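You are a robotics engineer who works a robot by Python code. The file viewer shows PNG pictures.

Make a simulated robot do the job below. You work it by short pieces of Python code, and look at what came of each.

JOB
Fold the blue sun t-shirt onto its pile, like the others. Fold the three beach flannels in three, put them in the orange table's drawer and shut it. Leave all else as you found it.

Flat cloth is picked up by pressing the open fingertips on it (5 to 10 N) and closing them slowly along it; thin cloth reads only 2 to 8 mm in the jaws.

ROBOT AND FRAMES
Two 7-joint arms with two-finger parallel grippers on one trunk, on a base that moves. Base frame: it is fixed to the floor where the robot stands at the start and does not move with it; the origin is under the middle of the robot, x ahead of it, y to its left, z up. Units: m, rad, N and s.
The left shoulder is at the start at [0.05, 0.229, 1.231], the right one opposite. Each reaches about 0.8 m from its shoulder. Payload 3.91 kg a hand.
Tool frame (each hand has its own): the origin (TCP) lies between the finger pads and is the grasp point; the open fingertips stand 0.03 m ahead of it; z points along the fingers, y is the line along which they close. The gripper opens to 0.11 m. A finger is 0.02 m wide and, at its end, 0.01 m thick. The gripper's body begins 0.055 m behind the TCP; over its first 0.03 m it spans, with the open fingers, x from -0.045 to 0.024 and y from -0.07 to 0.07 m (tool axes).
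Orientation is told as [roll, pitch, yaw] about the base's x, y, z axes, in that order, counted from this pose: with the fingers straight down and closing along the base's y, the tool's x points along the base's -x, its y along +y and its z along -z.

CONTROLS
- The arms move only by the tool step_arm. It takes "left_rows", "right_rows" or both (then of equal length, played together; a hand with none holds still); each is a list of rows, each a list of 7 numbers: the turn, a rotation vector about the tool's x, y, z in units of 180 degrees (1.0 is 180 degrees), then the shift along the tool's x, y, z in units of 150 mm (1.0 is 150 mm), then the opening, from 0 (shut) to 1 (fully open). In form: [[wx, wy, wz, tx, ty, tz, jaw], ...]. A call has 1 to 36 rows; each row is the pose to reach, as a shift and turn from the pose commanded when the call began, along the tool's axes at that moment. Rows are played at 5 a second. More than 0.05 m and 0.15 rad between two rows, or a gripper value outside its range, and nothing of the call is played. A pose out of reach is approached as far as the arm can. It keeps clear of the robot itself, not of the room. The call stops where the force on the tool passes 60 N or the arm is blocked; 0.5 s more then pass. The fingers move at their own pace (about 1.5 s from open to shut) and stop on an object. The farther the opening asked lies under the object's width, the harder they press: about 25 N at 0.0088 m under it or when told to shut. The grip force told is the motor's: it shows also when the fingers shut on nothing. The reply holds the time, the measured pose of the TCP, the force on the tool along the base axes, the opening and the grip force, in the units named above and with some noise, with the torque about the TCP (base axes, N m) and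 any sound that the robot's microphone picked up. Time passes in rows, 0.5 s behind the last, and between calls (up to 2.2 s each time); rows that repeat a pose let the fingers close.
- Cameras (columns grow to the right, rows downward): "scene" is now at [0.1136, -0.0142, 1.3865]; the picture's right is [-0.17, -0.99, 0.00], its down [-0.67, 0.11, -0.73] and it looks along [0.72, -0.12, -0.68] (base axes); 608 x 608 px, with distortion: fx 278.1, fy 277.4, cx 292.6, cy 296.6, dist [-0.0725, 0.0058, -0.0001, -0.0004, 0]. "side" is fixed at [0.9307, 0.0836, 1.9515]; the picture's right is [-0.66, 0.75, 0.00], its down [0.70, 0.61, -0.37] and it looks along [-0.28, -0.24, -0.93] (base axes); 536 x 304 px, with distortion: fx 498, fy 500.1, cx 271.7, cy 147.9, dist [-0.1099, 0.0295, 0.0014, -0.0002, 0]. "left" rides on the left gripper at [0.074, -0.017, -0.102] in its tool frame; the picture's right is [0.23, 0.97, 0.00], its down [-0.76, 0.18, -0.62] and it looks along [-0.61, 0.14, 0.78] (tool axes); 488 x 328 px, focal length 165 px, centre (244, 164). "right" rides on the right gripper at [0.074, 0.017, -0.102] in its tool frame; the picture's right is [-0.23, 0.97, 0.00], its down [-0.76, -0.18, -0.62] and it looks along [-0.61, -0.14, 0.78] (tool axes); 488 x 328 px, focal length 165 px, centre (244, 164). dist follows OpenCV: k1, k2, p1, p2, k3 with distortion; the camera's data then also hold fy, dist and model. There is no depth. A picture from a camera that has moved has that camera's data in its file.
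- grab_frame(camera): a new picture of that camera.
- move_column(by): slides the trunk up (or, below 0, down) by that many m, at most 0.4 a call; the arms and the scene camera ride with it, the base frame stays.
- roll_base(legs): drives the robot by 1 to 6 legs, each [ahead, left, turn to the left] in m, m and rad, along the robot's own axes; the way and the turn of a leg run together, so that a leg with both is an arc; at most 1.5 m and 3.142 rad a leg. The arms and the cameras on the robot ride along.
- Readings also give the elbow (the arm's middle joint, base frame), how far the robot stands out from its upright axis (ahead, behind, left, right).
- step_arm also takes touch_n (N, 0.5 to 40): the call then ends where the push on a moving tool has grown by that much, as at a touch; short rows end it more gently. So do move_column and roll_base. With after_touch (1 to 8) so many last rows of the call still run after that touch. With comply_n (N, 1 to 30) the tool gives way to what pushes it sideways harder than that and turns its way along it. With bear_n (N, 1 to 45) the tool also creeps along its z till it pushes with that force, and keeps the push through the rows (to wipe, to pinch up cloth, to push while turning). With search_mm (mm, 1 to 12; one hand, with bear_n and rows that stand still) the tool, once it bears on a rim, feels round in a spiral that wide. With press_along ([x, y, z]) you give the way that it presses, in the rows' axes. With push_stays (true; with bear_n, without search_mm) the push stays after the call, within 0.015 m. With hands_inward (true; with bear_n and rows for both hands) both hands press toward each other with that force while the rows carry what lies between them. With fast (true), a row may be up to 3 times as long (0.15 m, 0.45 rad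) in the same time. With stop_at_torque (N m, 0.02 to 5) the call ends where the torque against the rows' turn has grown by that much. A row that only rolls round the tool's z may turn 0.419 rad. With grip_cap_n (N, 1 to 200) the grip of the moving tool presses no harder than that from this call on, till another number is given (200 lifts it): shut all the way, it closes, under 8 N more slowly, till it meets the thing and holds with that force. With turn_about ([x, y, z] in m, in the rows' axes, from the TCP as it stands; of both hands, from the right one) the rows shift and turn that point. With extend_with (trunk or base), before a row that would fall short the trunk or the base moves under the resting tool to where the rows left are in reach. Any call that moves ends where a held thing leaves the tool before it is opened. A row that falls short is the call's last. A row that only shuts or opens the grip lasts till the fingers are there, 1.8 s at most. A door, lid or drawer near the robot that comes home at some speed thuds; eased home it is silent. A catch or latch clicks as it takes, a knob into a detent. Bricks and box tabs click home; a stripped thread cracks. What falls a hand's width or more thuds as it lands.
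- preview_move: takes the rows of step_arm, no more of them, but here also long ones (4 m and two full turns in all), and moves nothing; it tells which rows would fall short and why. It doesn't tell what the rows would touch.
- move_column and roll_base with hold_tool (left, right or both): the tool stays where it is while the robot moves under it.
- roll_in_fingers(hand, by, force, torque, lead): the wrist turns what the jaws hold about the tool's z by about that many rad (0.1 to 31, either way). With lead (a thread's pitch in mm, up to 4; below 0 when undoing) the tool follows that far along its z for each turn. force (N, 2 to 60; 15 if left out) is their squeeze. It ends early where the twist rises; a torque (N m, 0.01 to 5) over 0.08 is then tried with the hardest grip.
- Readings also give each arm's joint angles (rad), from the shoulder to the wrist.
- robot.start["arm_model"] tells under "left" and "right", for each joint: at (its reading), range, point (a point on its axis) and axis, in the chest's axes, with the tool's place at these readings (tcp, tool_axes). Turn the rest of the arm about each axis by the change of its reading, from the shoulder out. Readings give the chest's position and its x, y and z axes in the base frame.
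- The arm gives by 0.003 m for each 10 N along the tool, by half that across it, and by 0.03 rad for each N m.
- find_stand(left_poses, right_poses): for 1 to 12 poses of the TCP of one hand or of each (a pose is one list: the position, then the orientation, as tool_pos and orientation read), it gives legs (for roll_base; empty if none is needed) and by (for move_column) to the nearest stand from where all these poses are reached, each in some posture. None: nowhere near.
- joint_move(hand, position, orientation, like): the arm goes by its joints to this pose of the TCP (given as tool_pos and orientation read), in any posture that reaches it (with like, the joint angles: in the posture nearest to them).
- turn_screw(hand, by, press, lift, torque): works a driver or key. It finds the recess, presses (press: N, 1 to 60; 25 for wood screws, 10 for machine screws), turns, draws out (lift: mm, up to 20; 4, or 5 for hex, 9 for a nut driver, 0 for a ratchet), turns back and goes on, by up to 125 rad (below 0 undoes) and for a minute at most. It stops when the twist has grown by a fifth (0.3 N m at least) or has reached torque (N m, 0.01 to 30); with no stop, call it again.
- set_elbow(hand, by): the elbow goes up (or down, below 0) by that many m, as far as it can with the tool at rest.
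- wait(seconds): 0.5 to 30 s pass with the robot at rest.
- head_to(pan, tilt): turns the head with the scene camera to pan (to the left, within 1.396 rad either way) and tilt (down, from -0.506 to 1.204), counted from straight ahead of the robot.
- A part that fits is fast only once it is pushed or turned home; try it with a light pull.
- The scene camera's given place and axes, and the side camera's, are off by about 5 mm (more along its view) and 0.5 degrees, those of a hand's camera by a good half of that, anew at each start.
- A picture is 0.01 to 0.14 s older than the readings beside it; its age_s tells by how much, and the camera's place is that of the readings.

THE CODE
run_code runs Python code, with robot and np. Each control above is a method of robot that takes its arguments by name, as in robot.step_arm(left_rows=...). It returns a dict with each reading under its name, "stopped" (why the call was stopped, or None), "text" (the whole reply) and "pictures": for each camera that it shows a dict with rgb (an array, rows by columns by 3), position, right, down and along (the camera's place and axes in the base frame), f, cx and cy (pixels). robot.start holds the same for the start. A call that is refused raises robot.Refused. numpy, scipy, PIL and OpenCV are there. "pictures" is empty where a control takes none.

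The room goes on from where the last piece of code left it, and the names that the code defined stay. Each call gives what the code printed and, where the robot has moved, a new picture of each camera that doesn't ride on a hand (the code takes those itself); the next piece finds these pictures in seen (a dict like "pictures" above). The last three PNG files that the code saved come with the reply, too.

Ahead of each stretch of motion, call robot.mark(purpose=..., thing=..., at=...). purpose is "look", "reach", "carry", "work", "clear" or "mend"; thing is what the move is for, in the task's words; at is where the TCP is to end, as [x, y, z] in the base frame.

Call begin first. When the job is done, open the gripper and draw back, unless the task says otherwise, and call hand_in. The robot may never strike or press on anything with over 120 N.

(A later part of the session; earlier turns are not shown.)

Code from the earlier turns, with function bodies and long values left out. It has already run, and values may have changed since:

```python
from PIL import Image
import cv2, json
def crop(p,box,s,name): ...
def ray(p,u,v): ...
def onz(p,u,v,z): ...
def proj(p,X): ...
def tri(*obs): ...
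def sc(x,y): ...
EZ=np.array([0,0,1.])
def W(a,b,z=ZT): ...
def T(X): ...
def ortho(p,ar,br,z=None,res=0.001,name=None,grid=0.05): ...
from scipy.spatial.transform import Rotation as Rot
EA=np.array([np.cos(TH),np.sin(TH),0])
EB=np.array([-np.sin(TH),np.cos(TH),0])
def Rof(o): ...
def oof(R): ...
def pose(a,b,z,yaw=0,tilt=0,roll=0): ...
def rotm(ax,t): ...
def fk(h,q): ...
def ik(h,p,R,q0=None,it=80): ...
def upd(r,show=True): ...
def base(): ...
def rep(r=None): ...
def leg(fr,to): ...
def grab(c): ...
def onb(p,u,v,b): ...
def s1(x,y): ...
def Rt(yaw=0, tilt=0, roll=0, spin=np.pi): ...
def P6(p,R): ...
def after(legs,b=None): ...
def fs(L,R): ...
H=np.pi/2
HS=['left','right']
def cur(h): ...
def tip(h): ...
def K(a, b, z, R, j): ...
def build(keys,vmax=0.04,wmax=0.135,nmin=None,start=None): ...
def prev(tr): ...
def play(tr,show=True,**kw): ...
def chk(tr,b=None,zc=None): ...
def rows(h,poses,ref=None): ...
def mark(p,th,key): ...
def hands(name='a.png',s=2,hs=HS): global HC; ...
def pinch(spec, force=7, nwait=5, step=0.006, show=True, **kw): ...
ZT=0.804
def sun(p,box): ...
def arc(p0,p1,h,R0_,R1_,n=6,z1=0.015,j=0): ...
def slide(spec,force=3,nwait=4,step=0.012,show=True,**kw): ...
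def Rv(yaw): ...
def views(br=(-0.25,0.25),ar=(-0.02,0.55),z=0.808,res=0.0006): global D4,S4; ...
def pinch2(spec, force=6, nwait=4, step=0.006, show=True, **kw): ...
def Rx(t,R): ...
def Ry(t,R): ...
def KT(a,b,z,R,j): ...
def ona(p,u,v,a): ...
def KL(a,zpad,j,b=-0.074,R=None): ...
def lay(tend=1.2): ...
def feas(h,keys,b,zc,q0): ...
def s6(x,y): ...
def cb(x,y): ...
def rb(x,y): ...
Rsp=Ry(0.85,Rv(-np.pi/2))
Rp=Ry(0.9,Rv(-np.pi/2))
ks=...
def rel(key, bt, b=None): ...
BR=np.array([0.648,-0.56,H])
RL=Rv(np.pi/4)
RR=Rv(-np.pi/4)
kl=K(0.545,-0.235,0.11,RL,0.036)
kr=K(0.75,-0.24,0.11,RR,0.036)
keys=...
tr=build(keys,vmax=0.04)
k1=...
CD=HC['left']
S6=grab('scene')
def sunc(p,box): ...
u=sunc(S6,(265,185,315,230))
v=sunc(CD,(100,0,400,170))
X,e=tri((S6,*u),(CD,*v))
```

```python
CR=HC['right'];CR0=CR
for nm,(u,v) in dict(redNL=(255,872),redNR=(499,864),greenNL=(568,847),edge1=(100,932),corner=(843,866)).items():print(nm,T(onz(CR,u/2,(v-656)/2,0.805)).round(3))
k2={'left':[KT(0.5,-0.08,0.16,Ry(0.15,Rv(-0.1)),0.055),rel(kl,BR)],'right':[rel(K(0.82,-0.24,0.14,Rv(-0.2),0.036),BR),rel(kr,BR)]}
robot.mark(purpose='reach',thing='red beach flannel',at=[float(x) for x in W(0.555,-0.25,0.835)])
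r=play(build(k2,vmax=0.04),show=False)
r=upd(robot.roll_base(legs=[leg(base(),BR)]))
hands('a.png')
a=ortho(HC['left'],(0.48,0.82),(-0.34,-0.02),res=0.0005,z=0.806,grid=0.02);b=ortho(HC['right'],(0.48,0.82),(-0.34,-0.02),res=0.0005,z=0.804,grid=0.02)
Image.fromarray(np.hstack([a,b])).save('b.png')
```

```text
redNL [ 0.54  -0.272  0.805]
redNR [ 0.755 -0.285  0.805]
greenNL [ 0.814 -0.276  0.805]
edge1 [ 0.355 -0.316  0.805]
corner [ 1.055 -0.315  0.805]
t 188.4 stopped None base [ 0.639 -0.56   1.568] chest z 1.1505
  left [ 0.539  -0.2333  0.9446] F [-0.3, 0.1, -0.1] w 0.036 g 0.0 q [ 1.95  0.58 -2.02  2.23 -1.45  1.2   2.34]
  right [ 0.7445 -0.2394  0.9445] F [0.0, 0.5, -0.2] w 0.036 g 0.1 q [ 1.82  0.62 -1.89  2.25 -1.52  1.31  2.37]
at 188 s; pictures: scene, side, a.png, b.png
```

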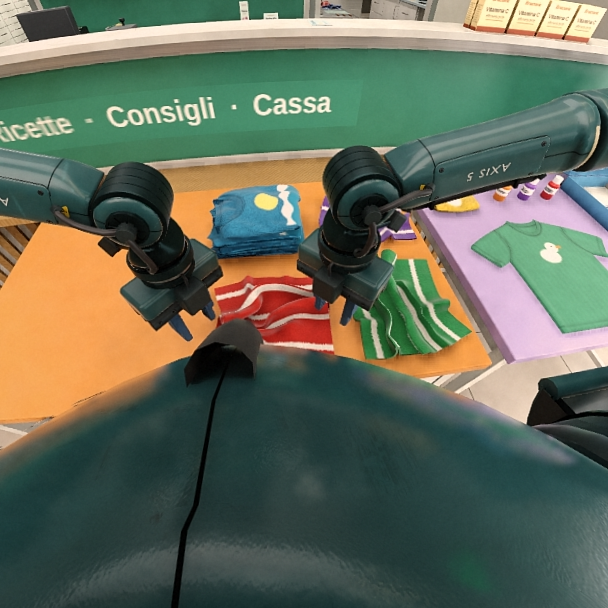

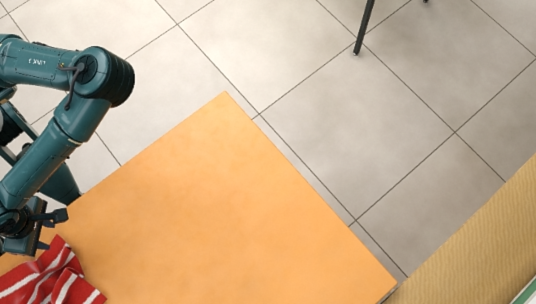

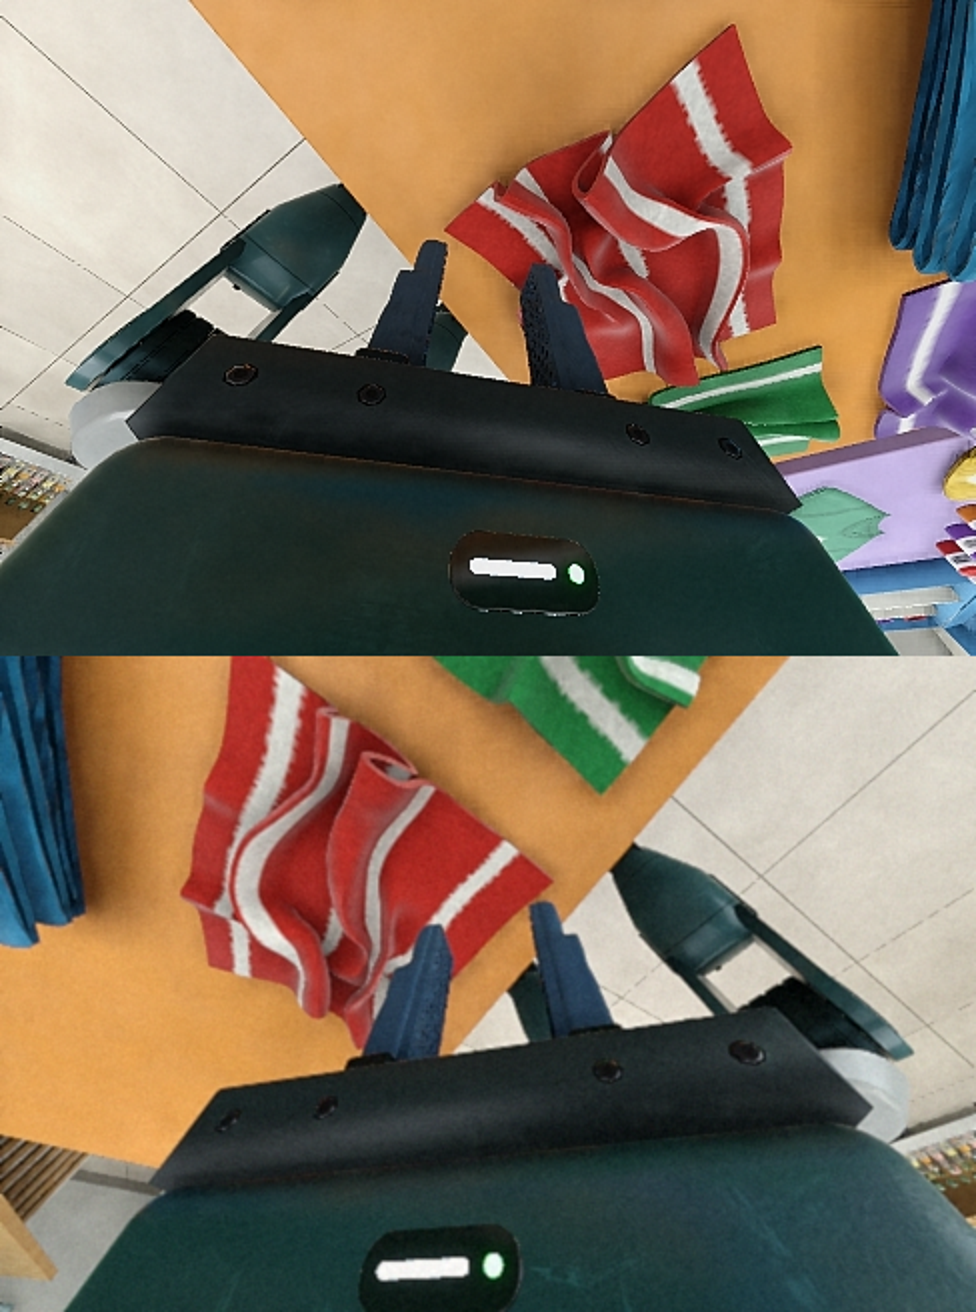

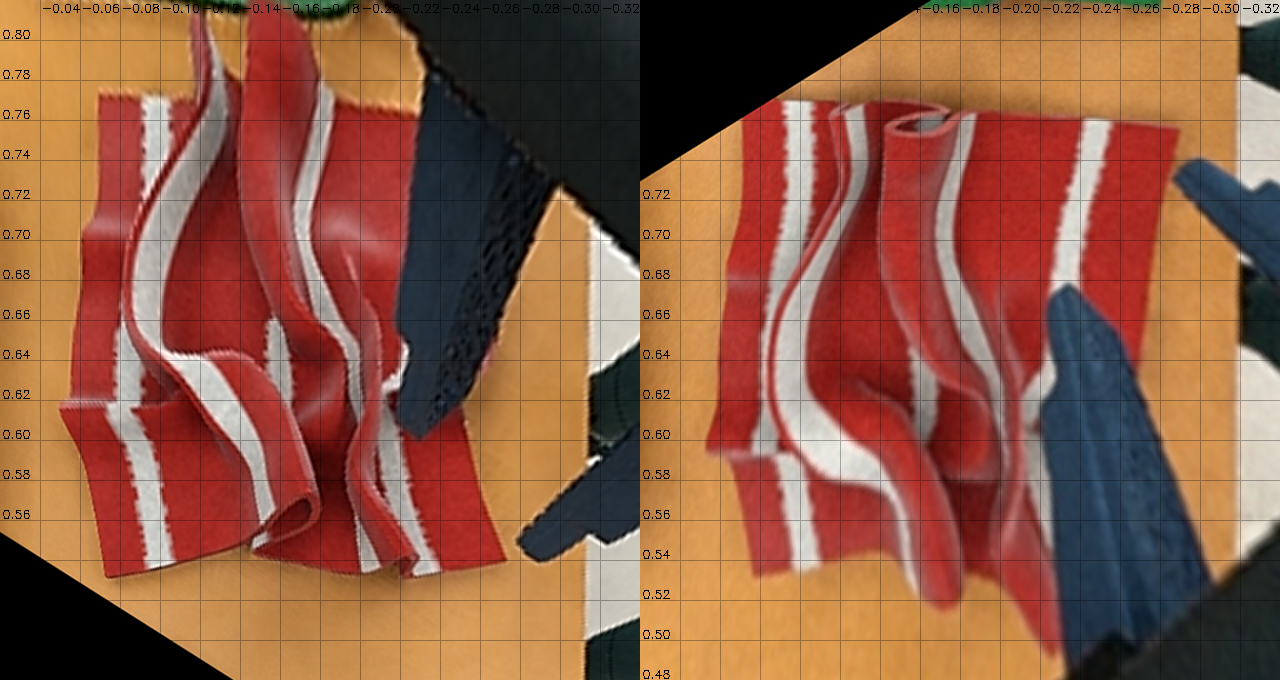

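```python
RL=Rv(1.2);RR=Rv(-1.2)
keys={'left':[K(0.55,-0.24,0.05,Rv(1.1),0.042),K(0.553,-0.241,0.012,RL,0.042)],
      'right':[K(0.742,-0.255,0.05,Rv(-1.1),0.042),K(0.738,-0.257,0.01,RR,0.042)]}
tr=build(keys,vmax=0.025,nmin=2);prev(tr);chk(tr)
r=play(tr)
hands('a.png')
```

```text
5 rows: every row is in reach
left err 0.0 at 0 wrist dist 0.306 0.325 
  qmin [ 1.74  0.44 -2.17  2.15 -1.74  1.05  2.49] qmax [ 1.91  0.54 -2.05  2.22 -1.51  1.16  2.91]
right err 0.0 at 0 wrist dist 0.293 0.308 
  qmin [ 1.61  0.54 -2.05  2.22 -1.84  1.19  2.51] qmax [ 1.79  0.61 -1.93  2.27 -1.58  1.28  2.92]
t 189.9 stopped None base [ 0.639 -0.56   1.568] chest z 1.1505
  left [ 0.5535 -0.241   0.8459] F [-0.3, -0.2, 0.2] w 0.0428 g 0.1 q [ 1.71  0.46 -2.14  2.15 -1.75  1.08  2.9 ]
  right [ 0.7391 -0.2571  0.8442] F [0.3, -0.1, -0.2] w 0.0432 g 0.1 q [ 1.6   0.54 -2.04  2.21 -1.83  1.19  2.91]
  > left joints allow a turn about the tool's z of: [5.934, -0.175] | right joints allow a turn about the tool's z of: [0.175, -5.934]
at 190 s; pictures: scene, side, a.png
```

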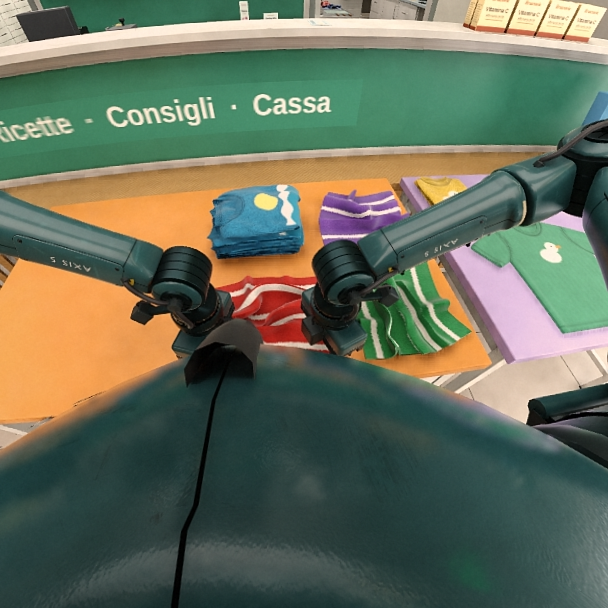

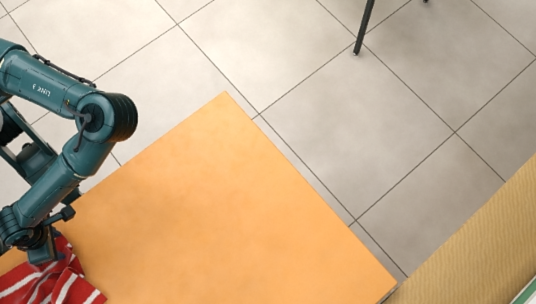

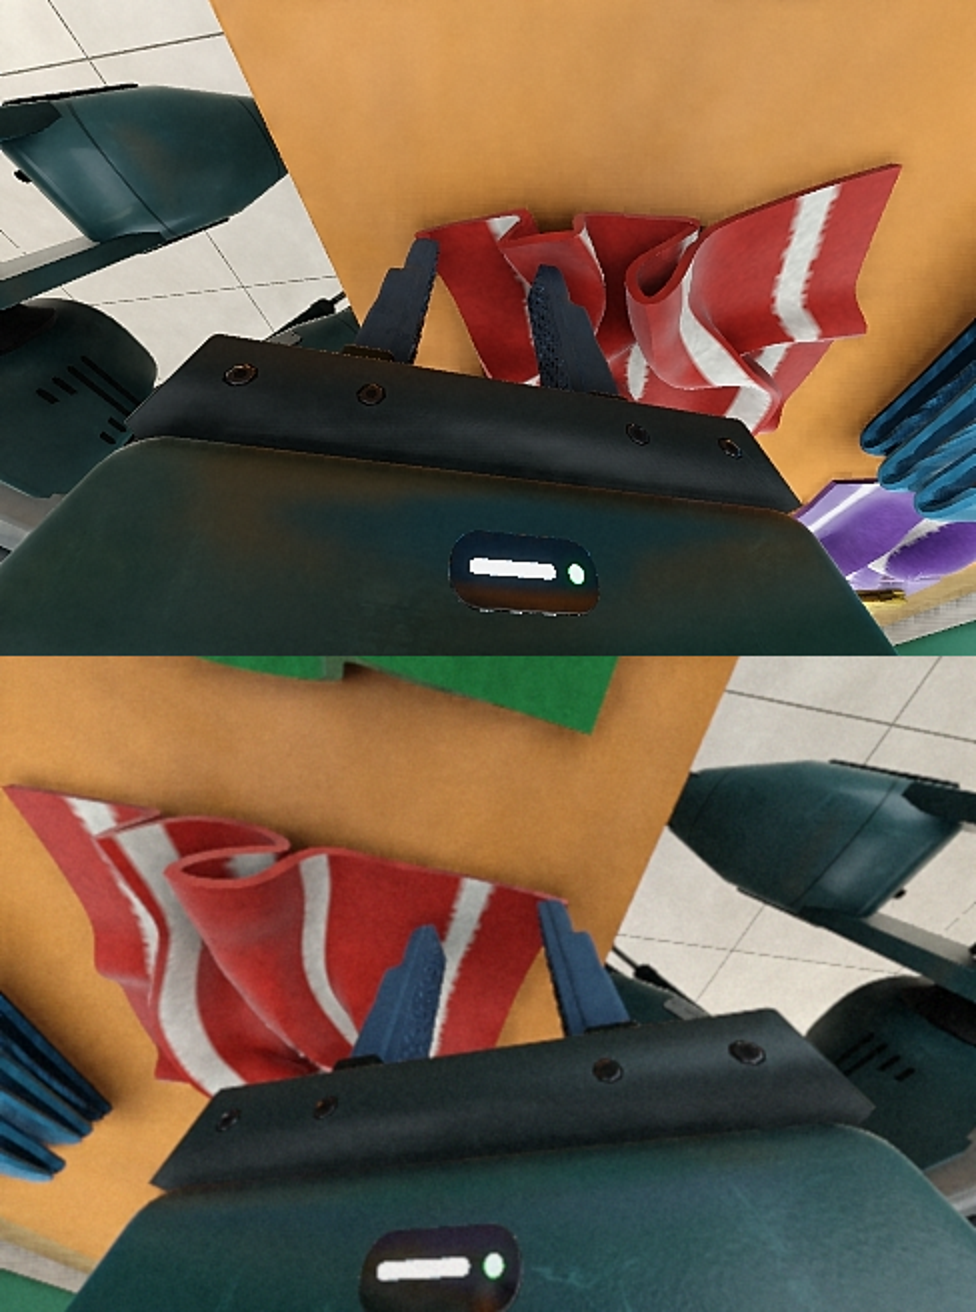

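```python
import inspect,time
rep()
print(base(),tip('left'),tip('right'))
```

```text
t 189.9 stopped None base [ 0.639 -0.56   1.568] chest z 1.1505
  left [ 0.5535 -0.241   0.8459] F [-0.3, -0.2, 0.2] w 0.0428 g 0.1 q [ 1.71  0.46 -2.14  2.15 -1.75  1.08  2.9 ]
  right [ 0.7391 -0.2571  0.8442] F [0.3, -0.1, -0.2] w 0.0432 g 0.1 q [ 1.6   0.54 -2.04  2.21 -1.83  1.19  2.91]
[ 0.63947197 -0.55980409  1.568     ] [ 0.55344705 -0.2410265   0.81590012] [ 0.73905746 -0.257163    0.8142003 ]
at 190 s; pictures: none, as the robot has not moved
```

```python
hands('a.png',2)
S4=grab('scene')
Image.fromarray(np.asarray(S4['rgb']).astype(np.uint8)).resize((1216,1216),Image.BICUBIC).save('s.png')
ortho(S4,(0.45,1.1),(-0.35,0.33),z=0.806,res=0.0007,name='o.png')
```

```text
at 190 s; pictures: a.png, s.png, o.png
```

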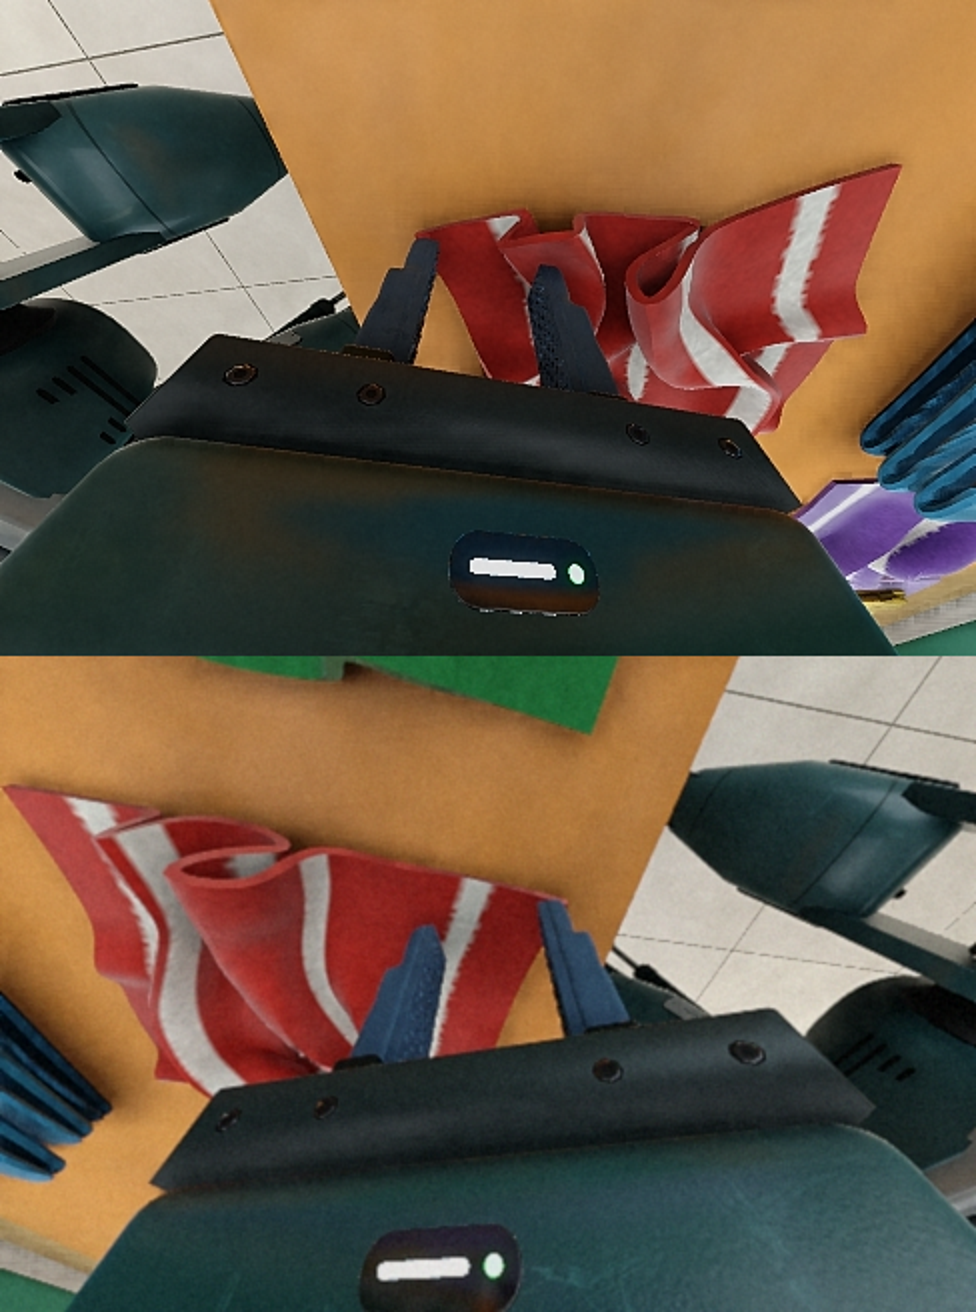

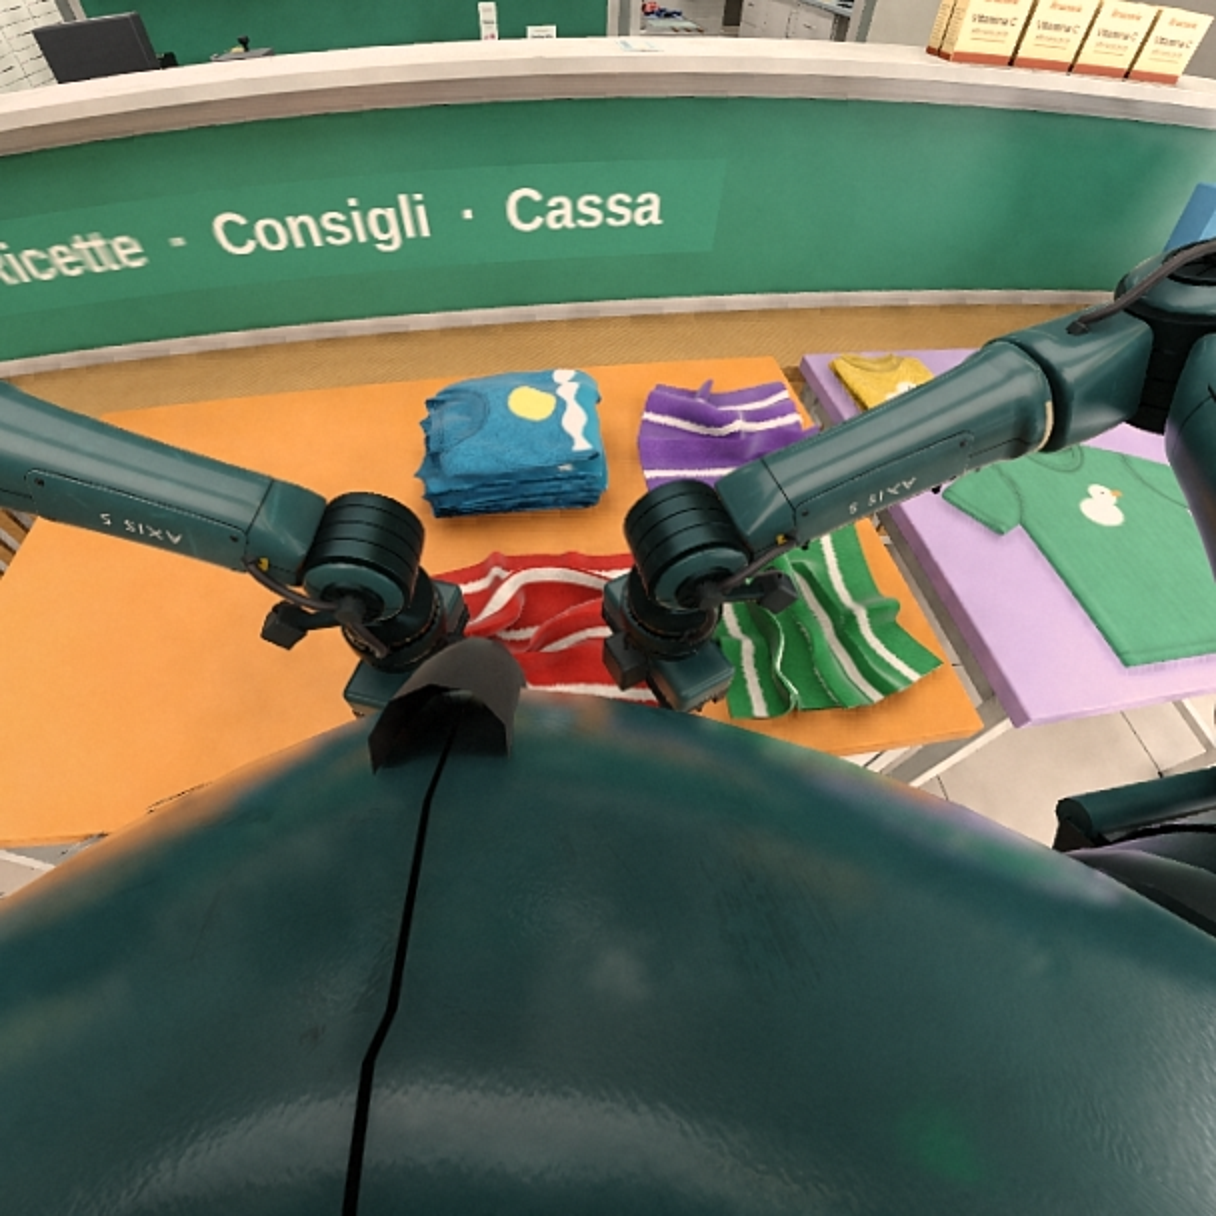

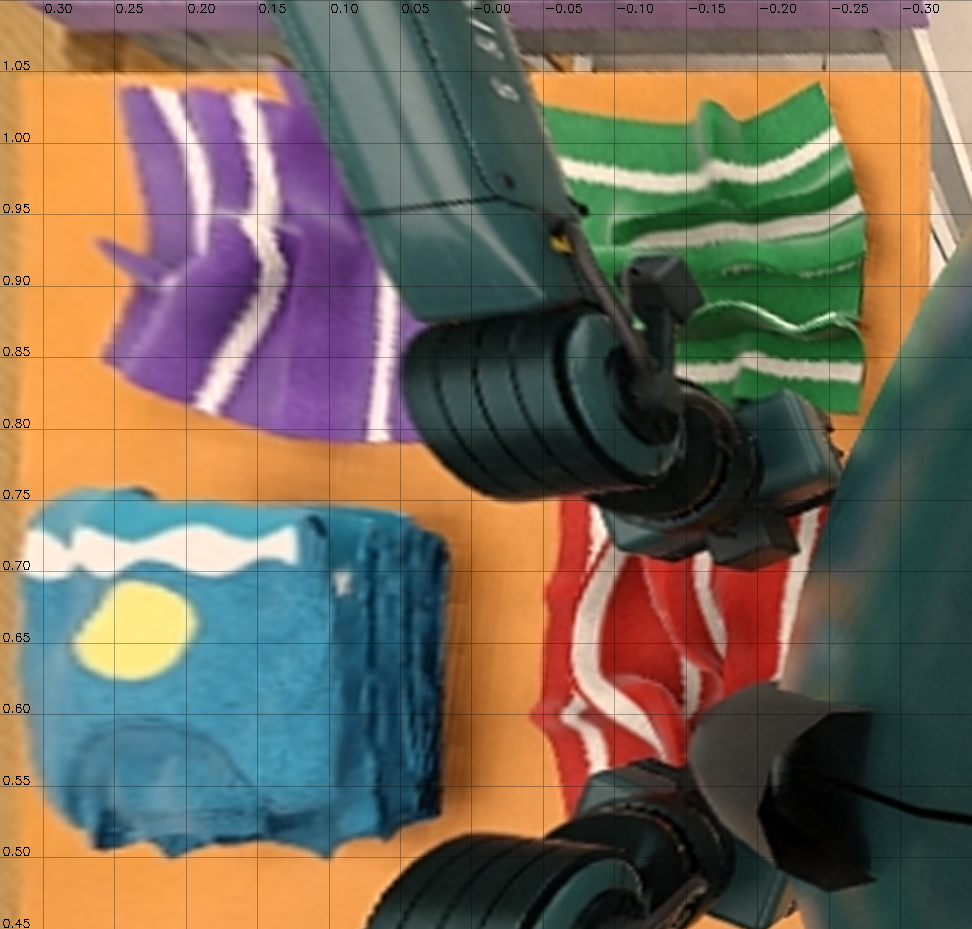

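```python
robot.mark(purpose='reach',thing='red beach flannel',at=[float(x) for x in W(0.56,-0.225,0.833)])
r=pinch2({'left':([0.001,0.003,-0.007],0.042,[0.005,0.013]),'right':([-0.001,0.003,-0.007],0.042,[-0.005,0.013])},force=7)
hands('a.png',2)
```

```text
t 192.9 stopped None base [ 0.639 -0.56   1.568] chest z 1.1509
  left [ 0.5603 -0.2254  0.839 ] F [0.1, -0.5, 5.2] w 0.0027 g 18.3 q [ 1.69  0.44 -2.13  2.08 -1.74  1.08  2.86]
  right [ 0.7329 -0.2421  0.8318] F [0.7, -2.6, 8.1] w 0.0075 g 3.3 q [ 1.57  0.52 -2.04  2.14 -1.84  1.18  2.86]
  > left joints allow a turn about the tool's z of: [5.76, -0.175] | right joints allow a turn about the tool's z of: [0.175, -5.934]
left tip [ 0.5603 -0.2253  0.809 ]
right tip [ 0.7328 -0.2421  0.8018]
at 193 s; pictures: scene, side, a.png
```

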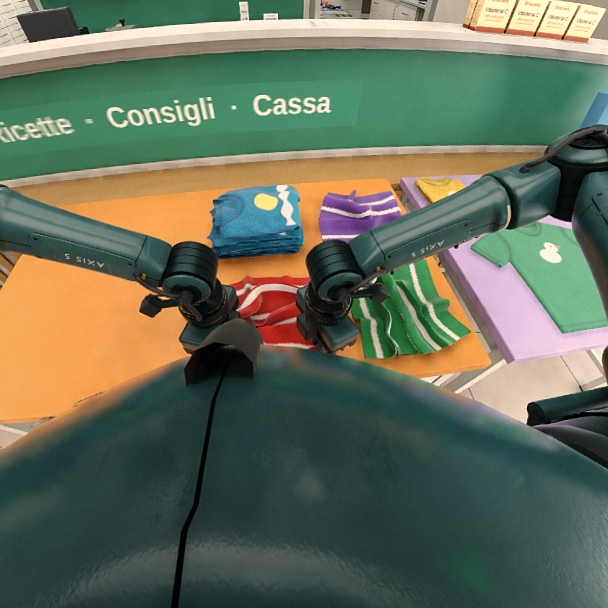

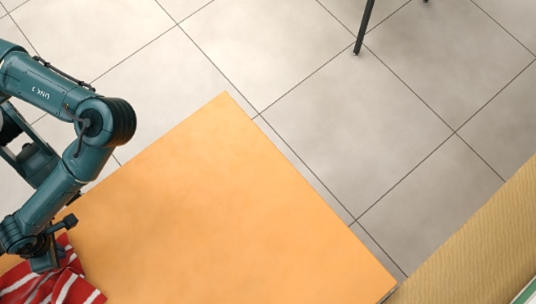

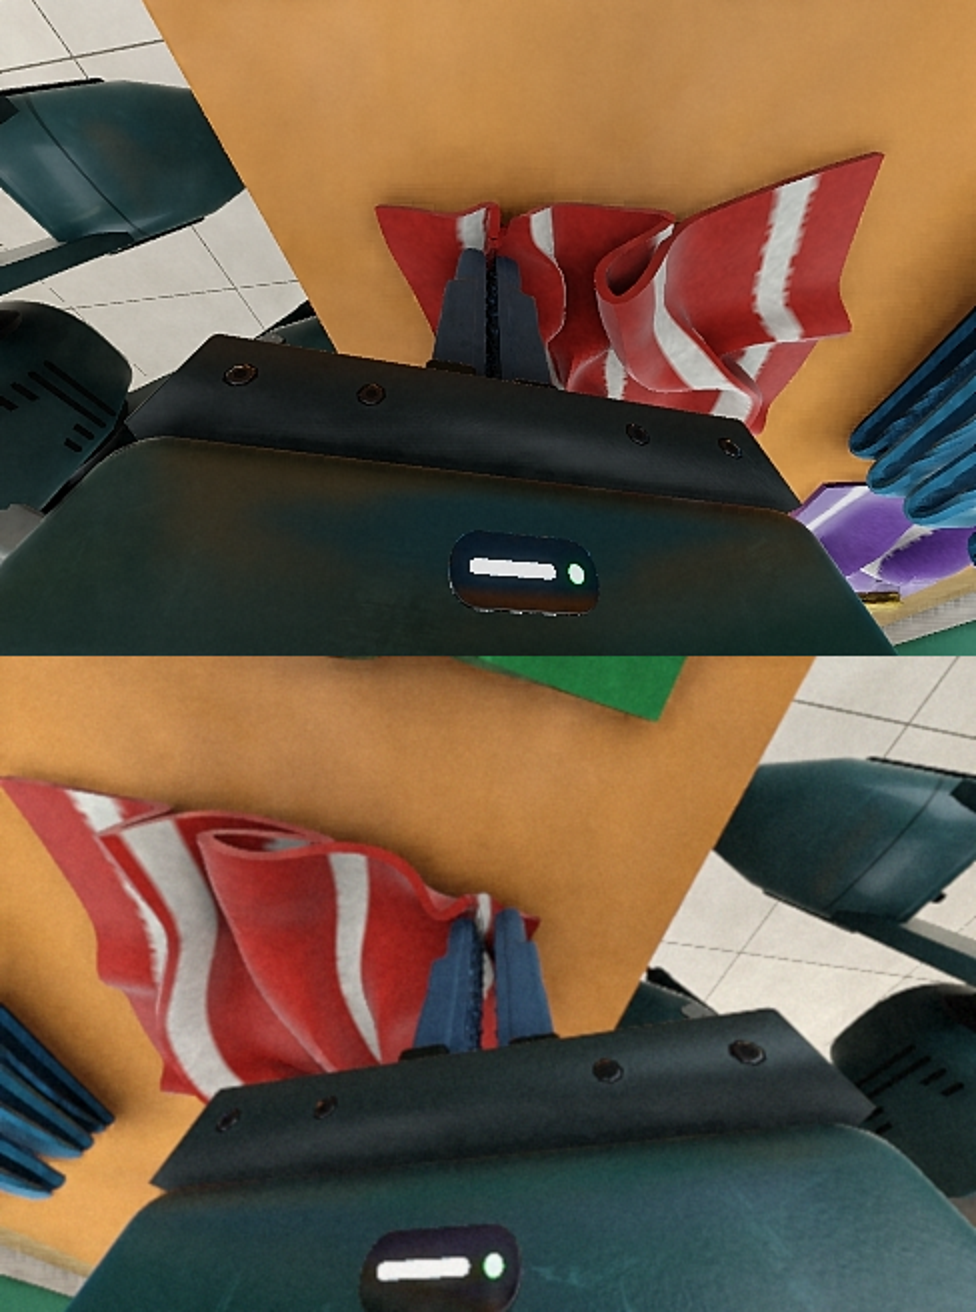

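```python
crop(HC['left'],(170,70,330,190),7,'a.png')
crop(HC['right'],(160,70,320,190),7,'b.png')
for nm,(u,v) in {'corner':(188,103),'stripe edge':(240,103),'ridge':(247,103),'stripe2':(270,105),'far corner':(441,76)}.items():
    print(nm,onz(HC['left'],u,v,0.805))
for nm,(u,v) in {'corner':(270,131),'far':(2,60)}.items():
    print(nm,onz(HC['right'],u,v,0.803))
```

```text
corner [ 1.07337093 -0.44267307  0.805     ]
stripe edge [ 1.08615366 -0.40245899  0.805     ]
ridge [ 1.08787563 -0.39704174  0.805     ]
stripe2 [ 1.0951245  -0.37957377  0.805     ]
far corner [ 1.11247318 -0.25455295  0.805     ]
corner [ 1.29247898 -0.47600421  0.803     ]
far [ 1.34788389 -0.29200055  0.803     ]
at 193 s; pictures: a.png, b.png
```

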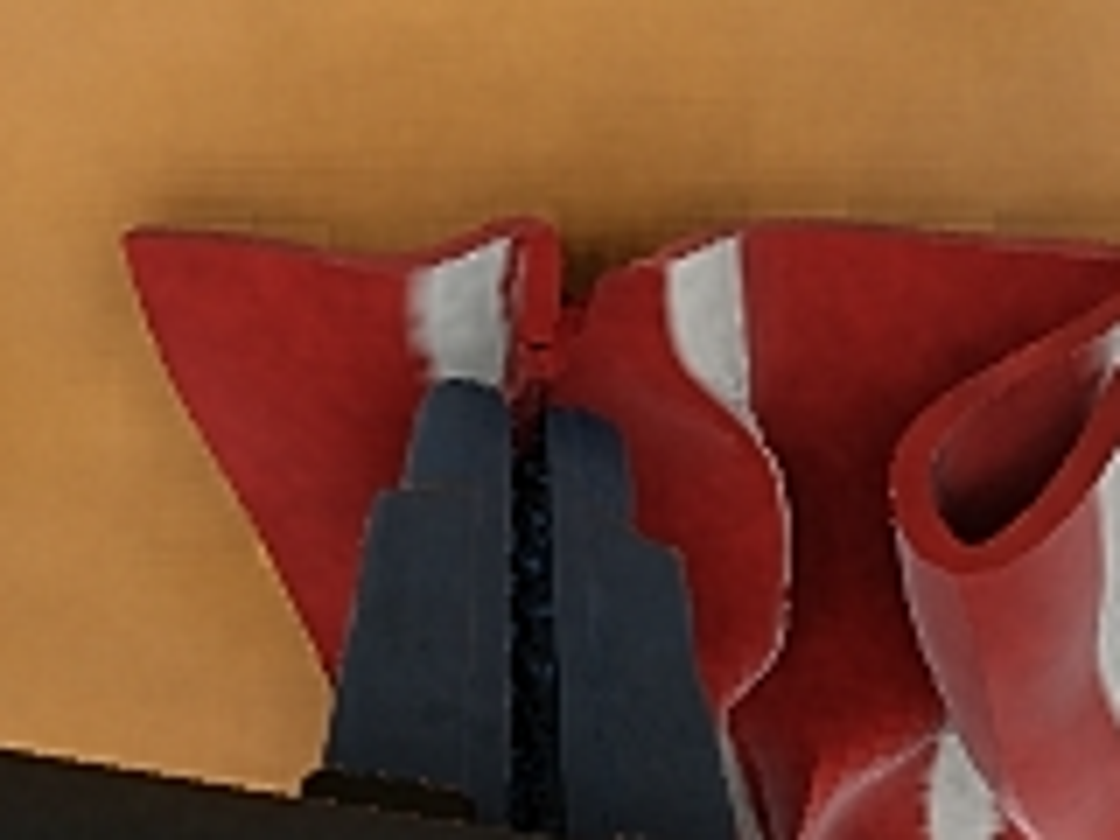

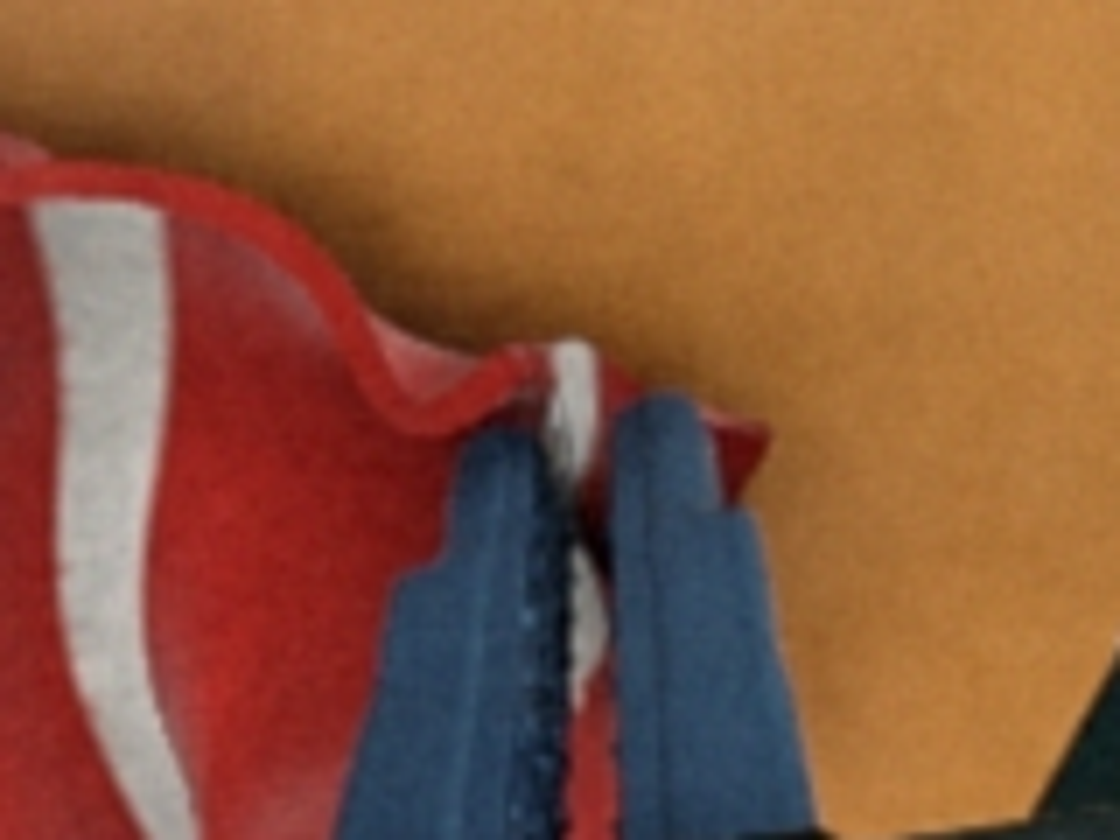

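```python
RL=Rv(1.2);RR=Rv(-1.2)
dL=np.array([np.cos(1.2),np.sin(1.2)])
print(T(onz(HC['left'],188,103,0.805)))
robot.mark(purpose='mend',thing='red beach flannel',at=[float(x) for x in W(0.548,-0.27,0.845)])
p,R=cur('left');d=-(dL[0]*EA+dL[1]*EB)
tr={'left':[(p-0.002*EZ,R,0.008),(p-0.003*EZ,R,0.008)]+[(p-0.003*EZ+d*0.017*i/4,R,0.008+0.026*i/4) for i in range(1,5)]}
r=play(tr,bear_n=3.5)
print(tip('left'))
hands('a.png',2,hs=['left'])
crop(HC['left'],(150,60,330,195),6,'a.png')
```

```text
[ 0.52379097 -0.26507667  0.805     ]
t 194.5 stopped None base [ 0.639 -0.56   1.568] chest z 1.1509
  left [ 0.554  -0.2407  0.8394] F [0.8, 0.9, 3.2] w 0.0343 g 0.8 q [ 1.69  0.47 -2.14  2.14 -1.78  1.08  2.9 ]
  right [ 0.7329 -0.2421  0.8318] F [0.7, -1.7, 7.0] w 0.0075 g 3.2 q [ 1.57  0.52 -2.04  2.14 -1.84  1.18  2.87]
  > left joints allow a turn about the tool's z of: [5.934, -0.175]
[ 0.5541025  -0.24066326  0.80940027]
at 195 s; pictures: scene, side, a.png
```

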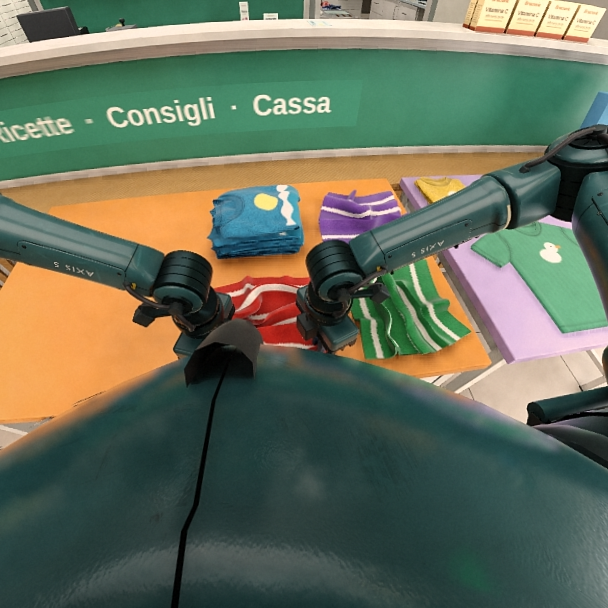

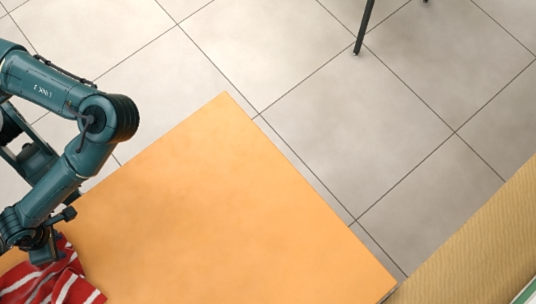

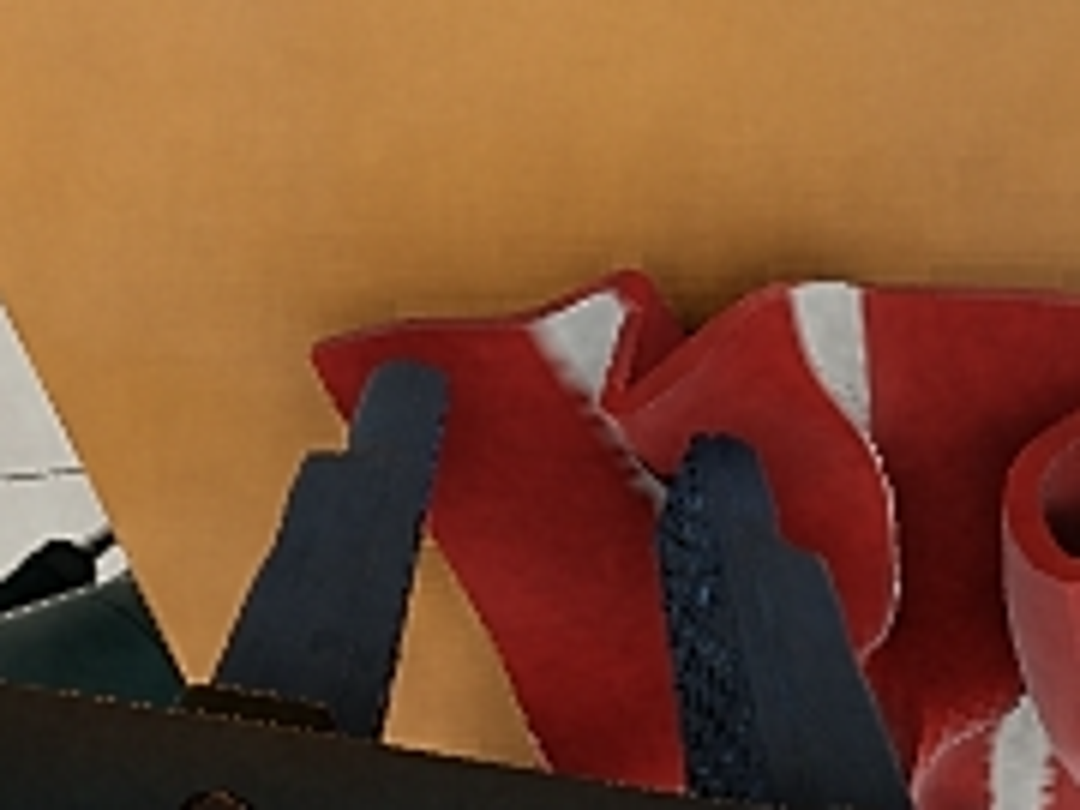

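```python
def cp(u,v,x0=150,y0=60,s=6): return (x0+u/s,y0+v/s)
for nm,uv,z in [('corner',(312,350),0.806),('edge',(440,545),0.806),('edge2',(545,770),0.806),('side',(530,322),0.806),('pleat0',(610,410),0.811),('pleat1',(670,480),0.811),('stripe',(660,505),0.806),('outer tip',(410,362),0.809),('inner tip',(720,436),0.809)]:
    print(nm,T(onz(HC['left'],*cp(*uv),z)).round(4))
ortho(HC['left'],(0.49,0.65),(-0.32,-0.16),z=0.806,res=0.0002,name='a.png',grid=0.02)
```

```text
corner [ 0.5317 -0.2726  0.806 ]
edge [ 0.5672 -0.2619  0.806 ]
edge2 [ 0.6227 -0.2532  0.806 ]
side [ 0.5321 -0.2412  0.806 ]
pleat0 [ 0.5446 -0.2315  0.811 ]
pleat1 [ 0.5573 -0.2239  0.811 ]
stripe [ 0.5647 -0.2256  0.806 ]
outer tip [ 0.5342 -0.2586  0.809 ]
inner tip [ 0.5521 -0.2159  0.809 ]
at 195 s; pictures: a.png
```

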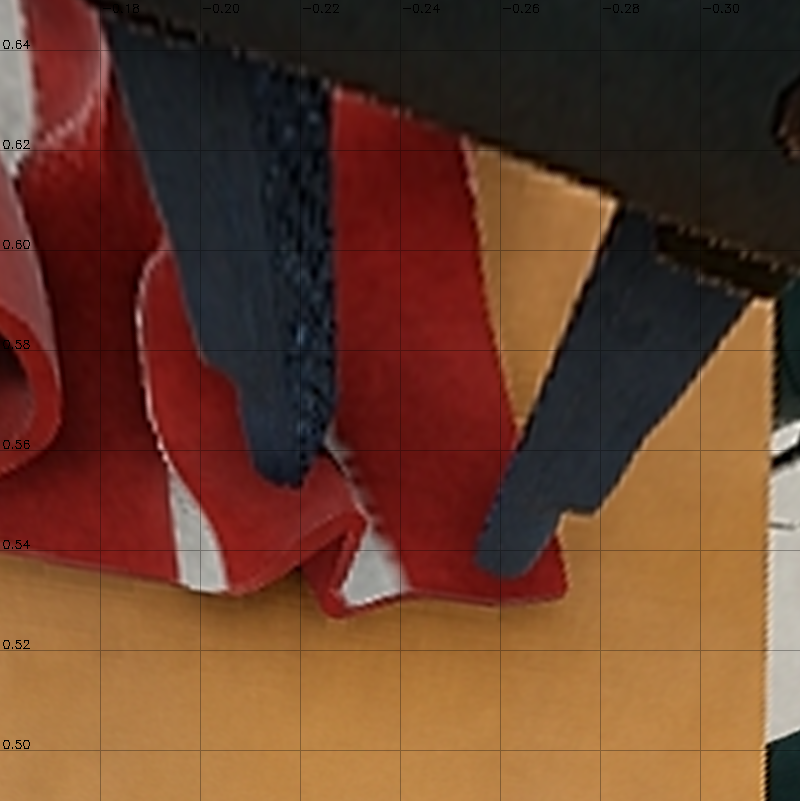

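```python
RL=Rv(0.6)
ks=[K(0.5545,-0.242,0.019,Rv(1.15),0.034),K(0.557,-0.2496,0.016,RL,0.034)]
mark('mend','red beach flannel',K(0.568,-0.242,0.0,RL,0))
tr=build({'left':ks},nmin=[2,4]);play(tr,show=False)
r=pinch2({'left':([0,0,-0.013],0.034,[0.006,0.004])},force=7)
hands('a.png',2,hs=['left'])
crop(HC['left'],(150,60,330,195),6,'a.png')
```

```text
t 199.4 stopped None base [ 0.64  -0.56   1.568] chest z 1.151
  left [ 0.5634 -0.246   0.8356] F [-0.3, 0.3, 5.7] w 0.0 g 15.4 q [ 1.69  0.41 -2.15  2.13 -1.77  1.07  2.34]
  right [ 0.7329 -0.2421  0.8318] F [0.9, -1.8, 7.2] w 0.0075 g 3.2 q [ 1.57  0.52 -2.04  2.14 -1.84  1.18  2.87]
  > left joints allow a turn about the tool's z of: [5.411, -0.698]
left tip [ 0.5632 -0.2461  0.8056]
at 199 s; pictures: scene, side, a.png
```

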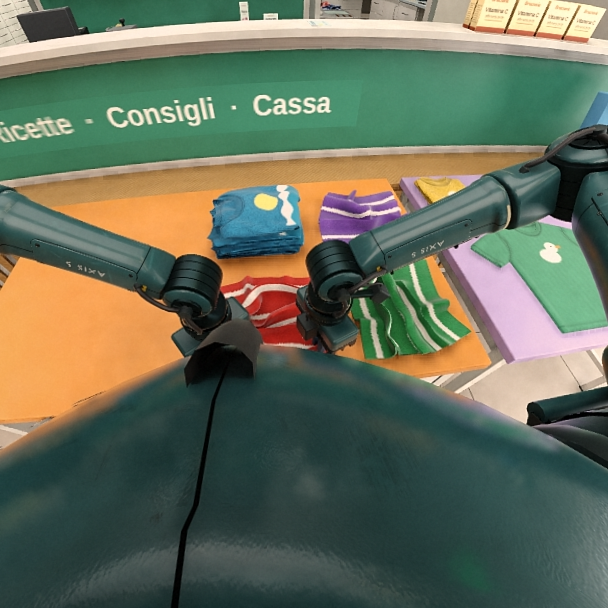

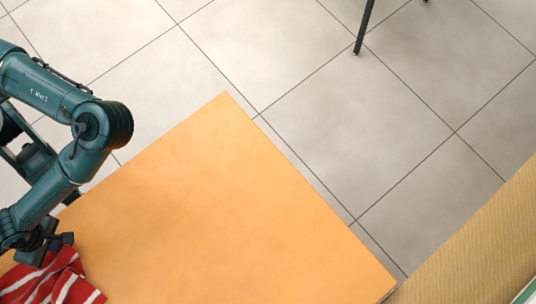

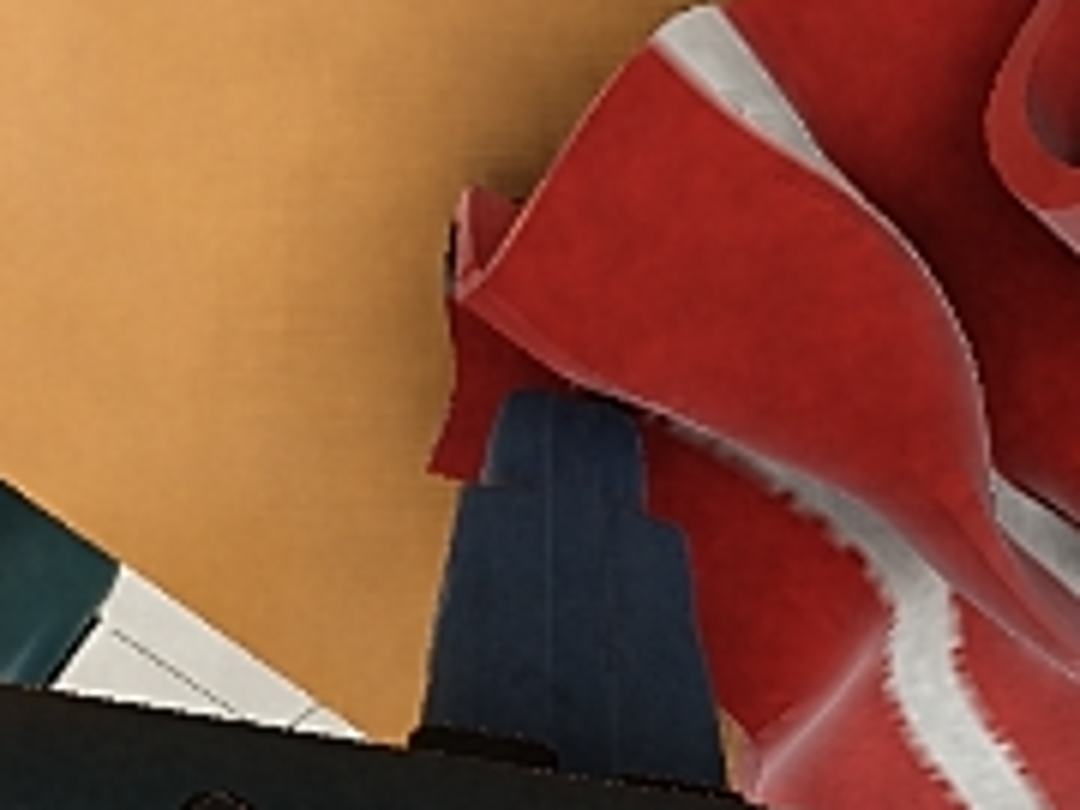

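```python
ortho(HC['left'],(0.49,0.69),(-0.32,-0.12),z=0.806,res=0.00022,name='a.png',grid=0.02)
D4=grab('side');crop(D4,(0,200,140,304),8,'b.png')
HC['right']=grab('right');crop(HC['right'],(0,0,488,328),2,'c.png')
```

```text
at 199 s; pictures: a.png, b.png, c.png
```

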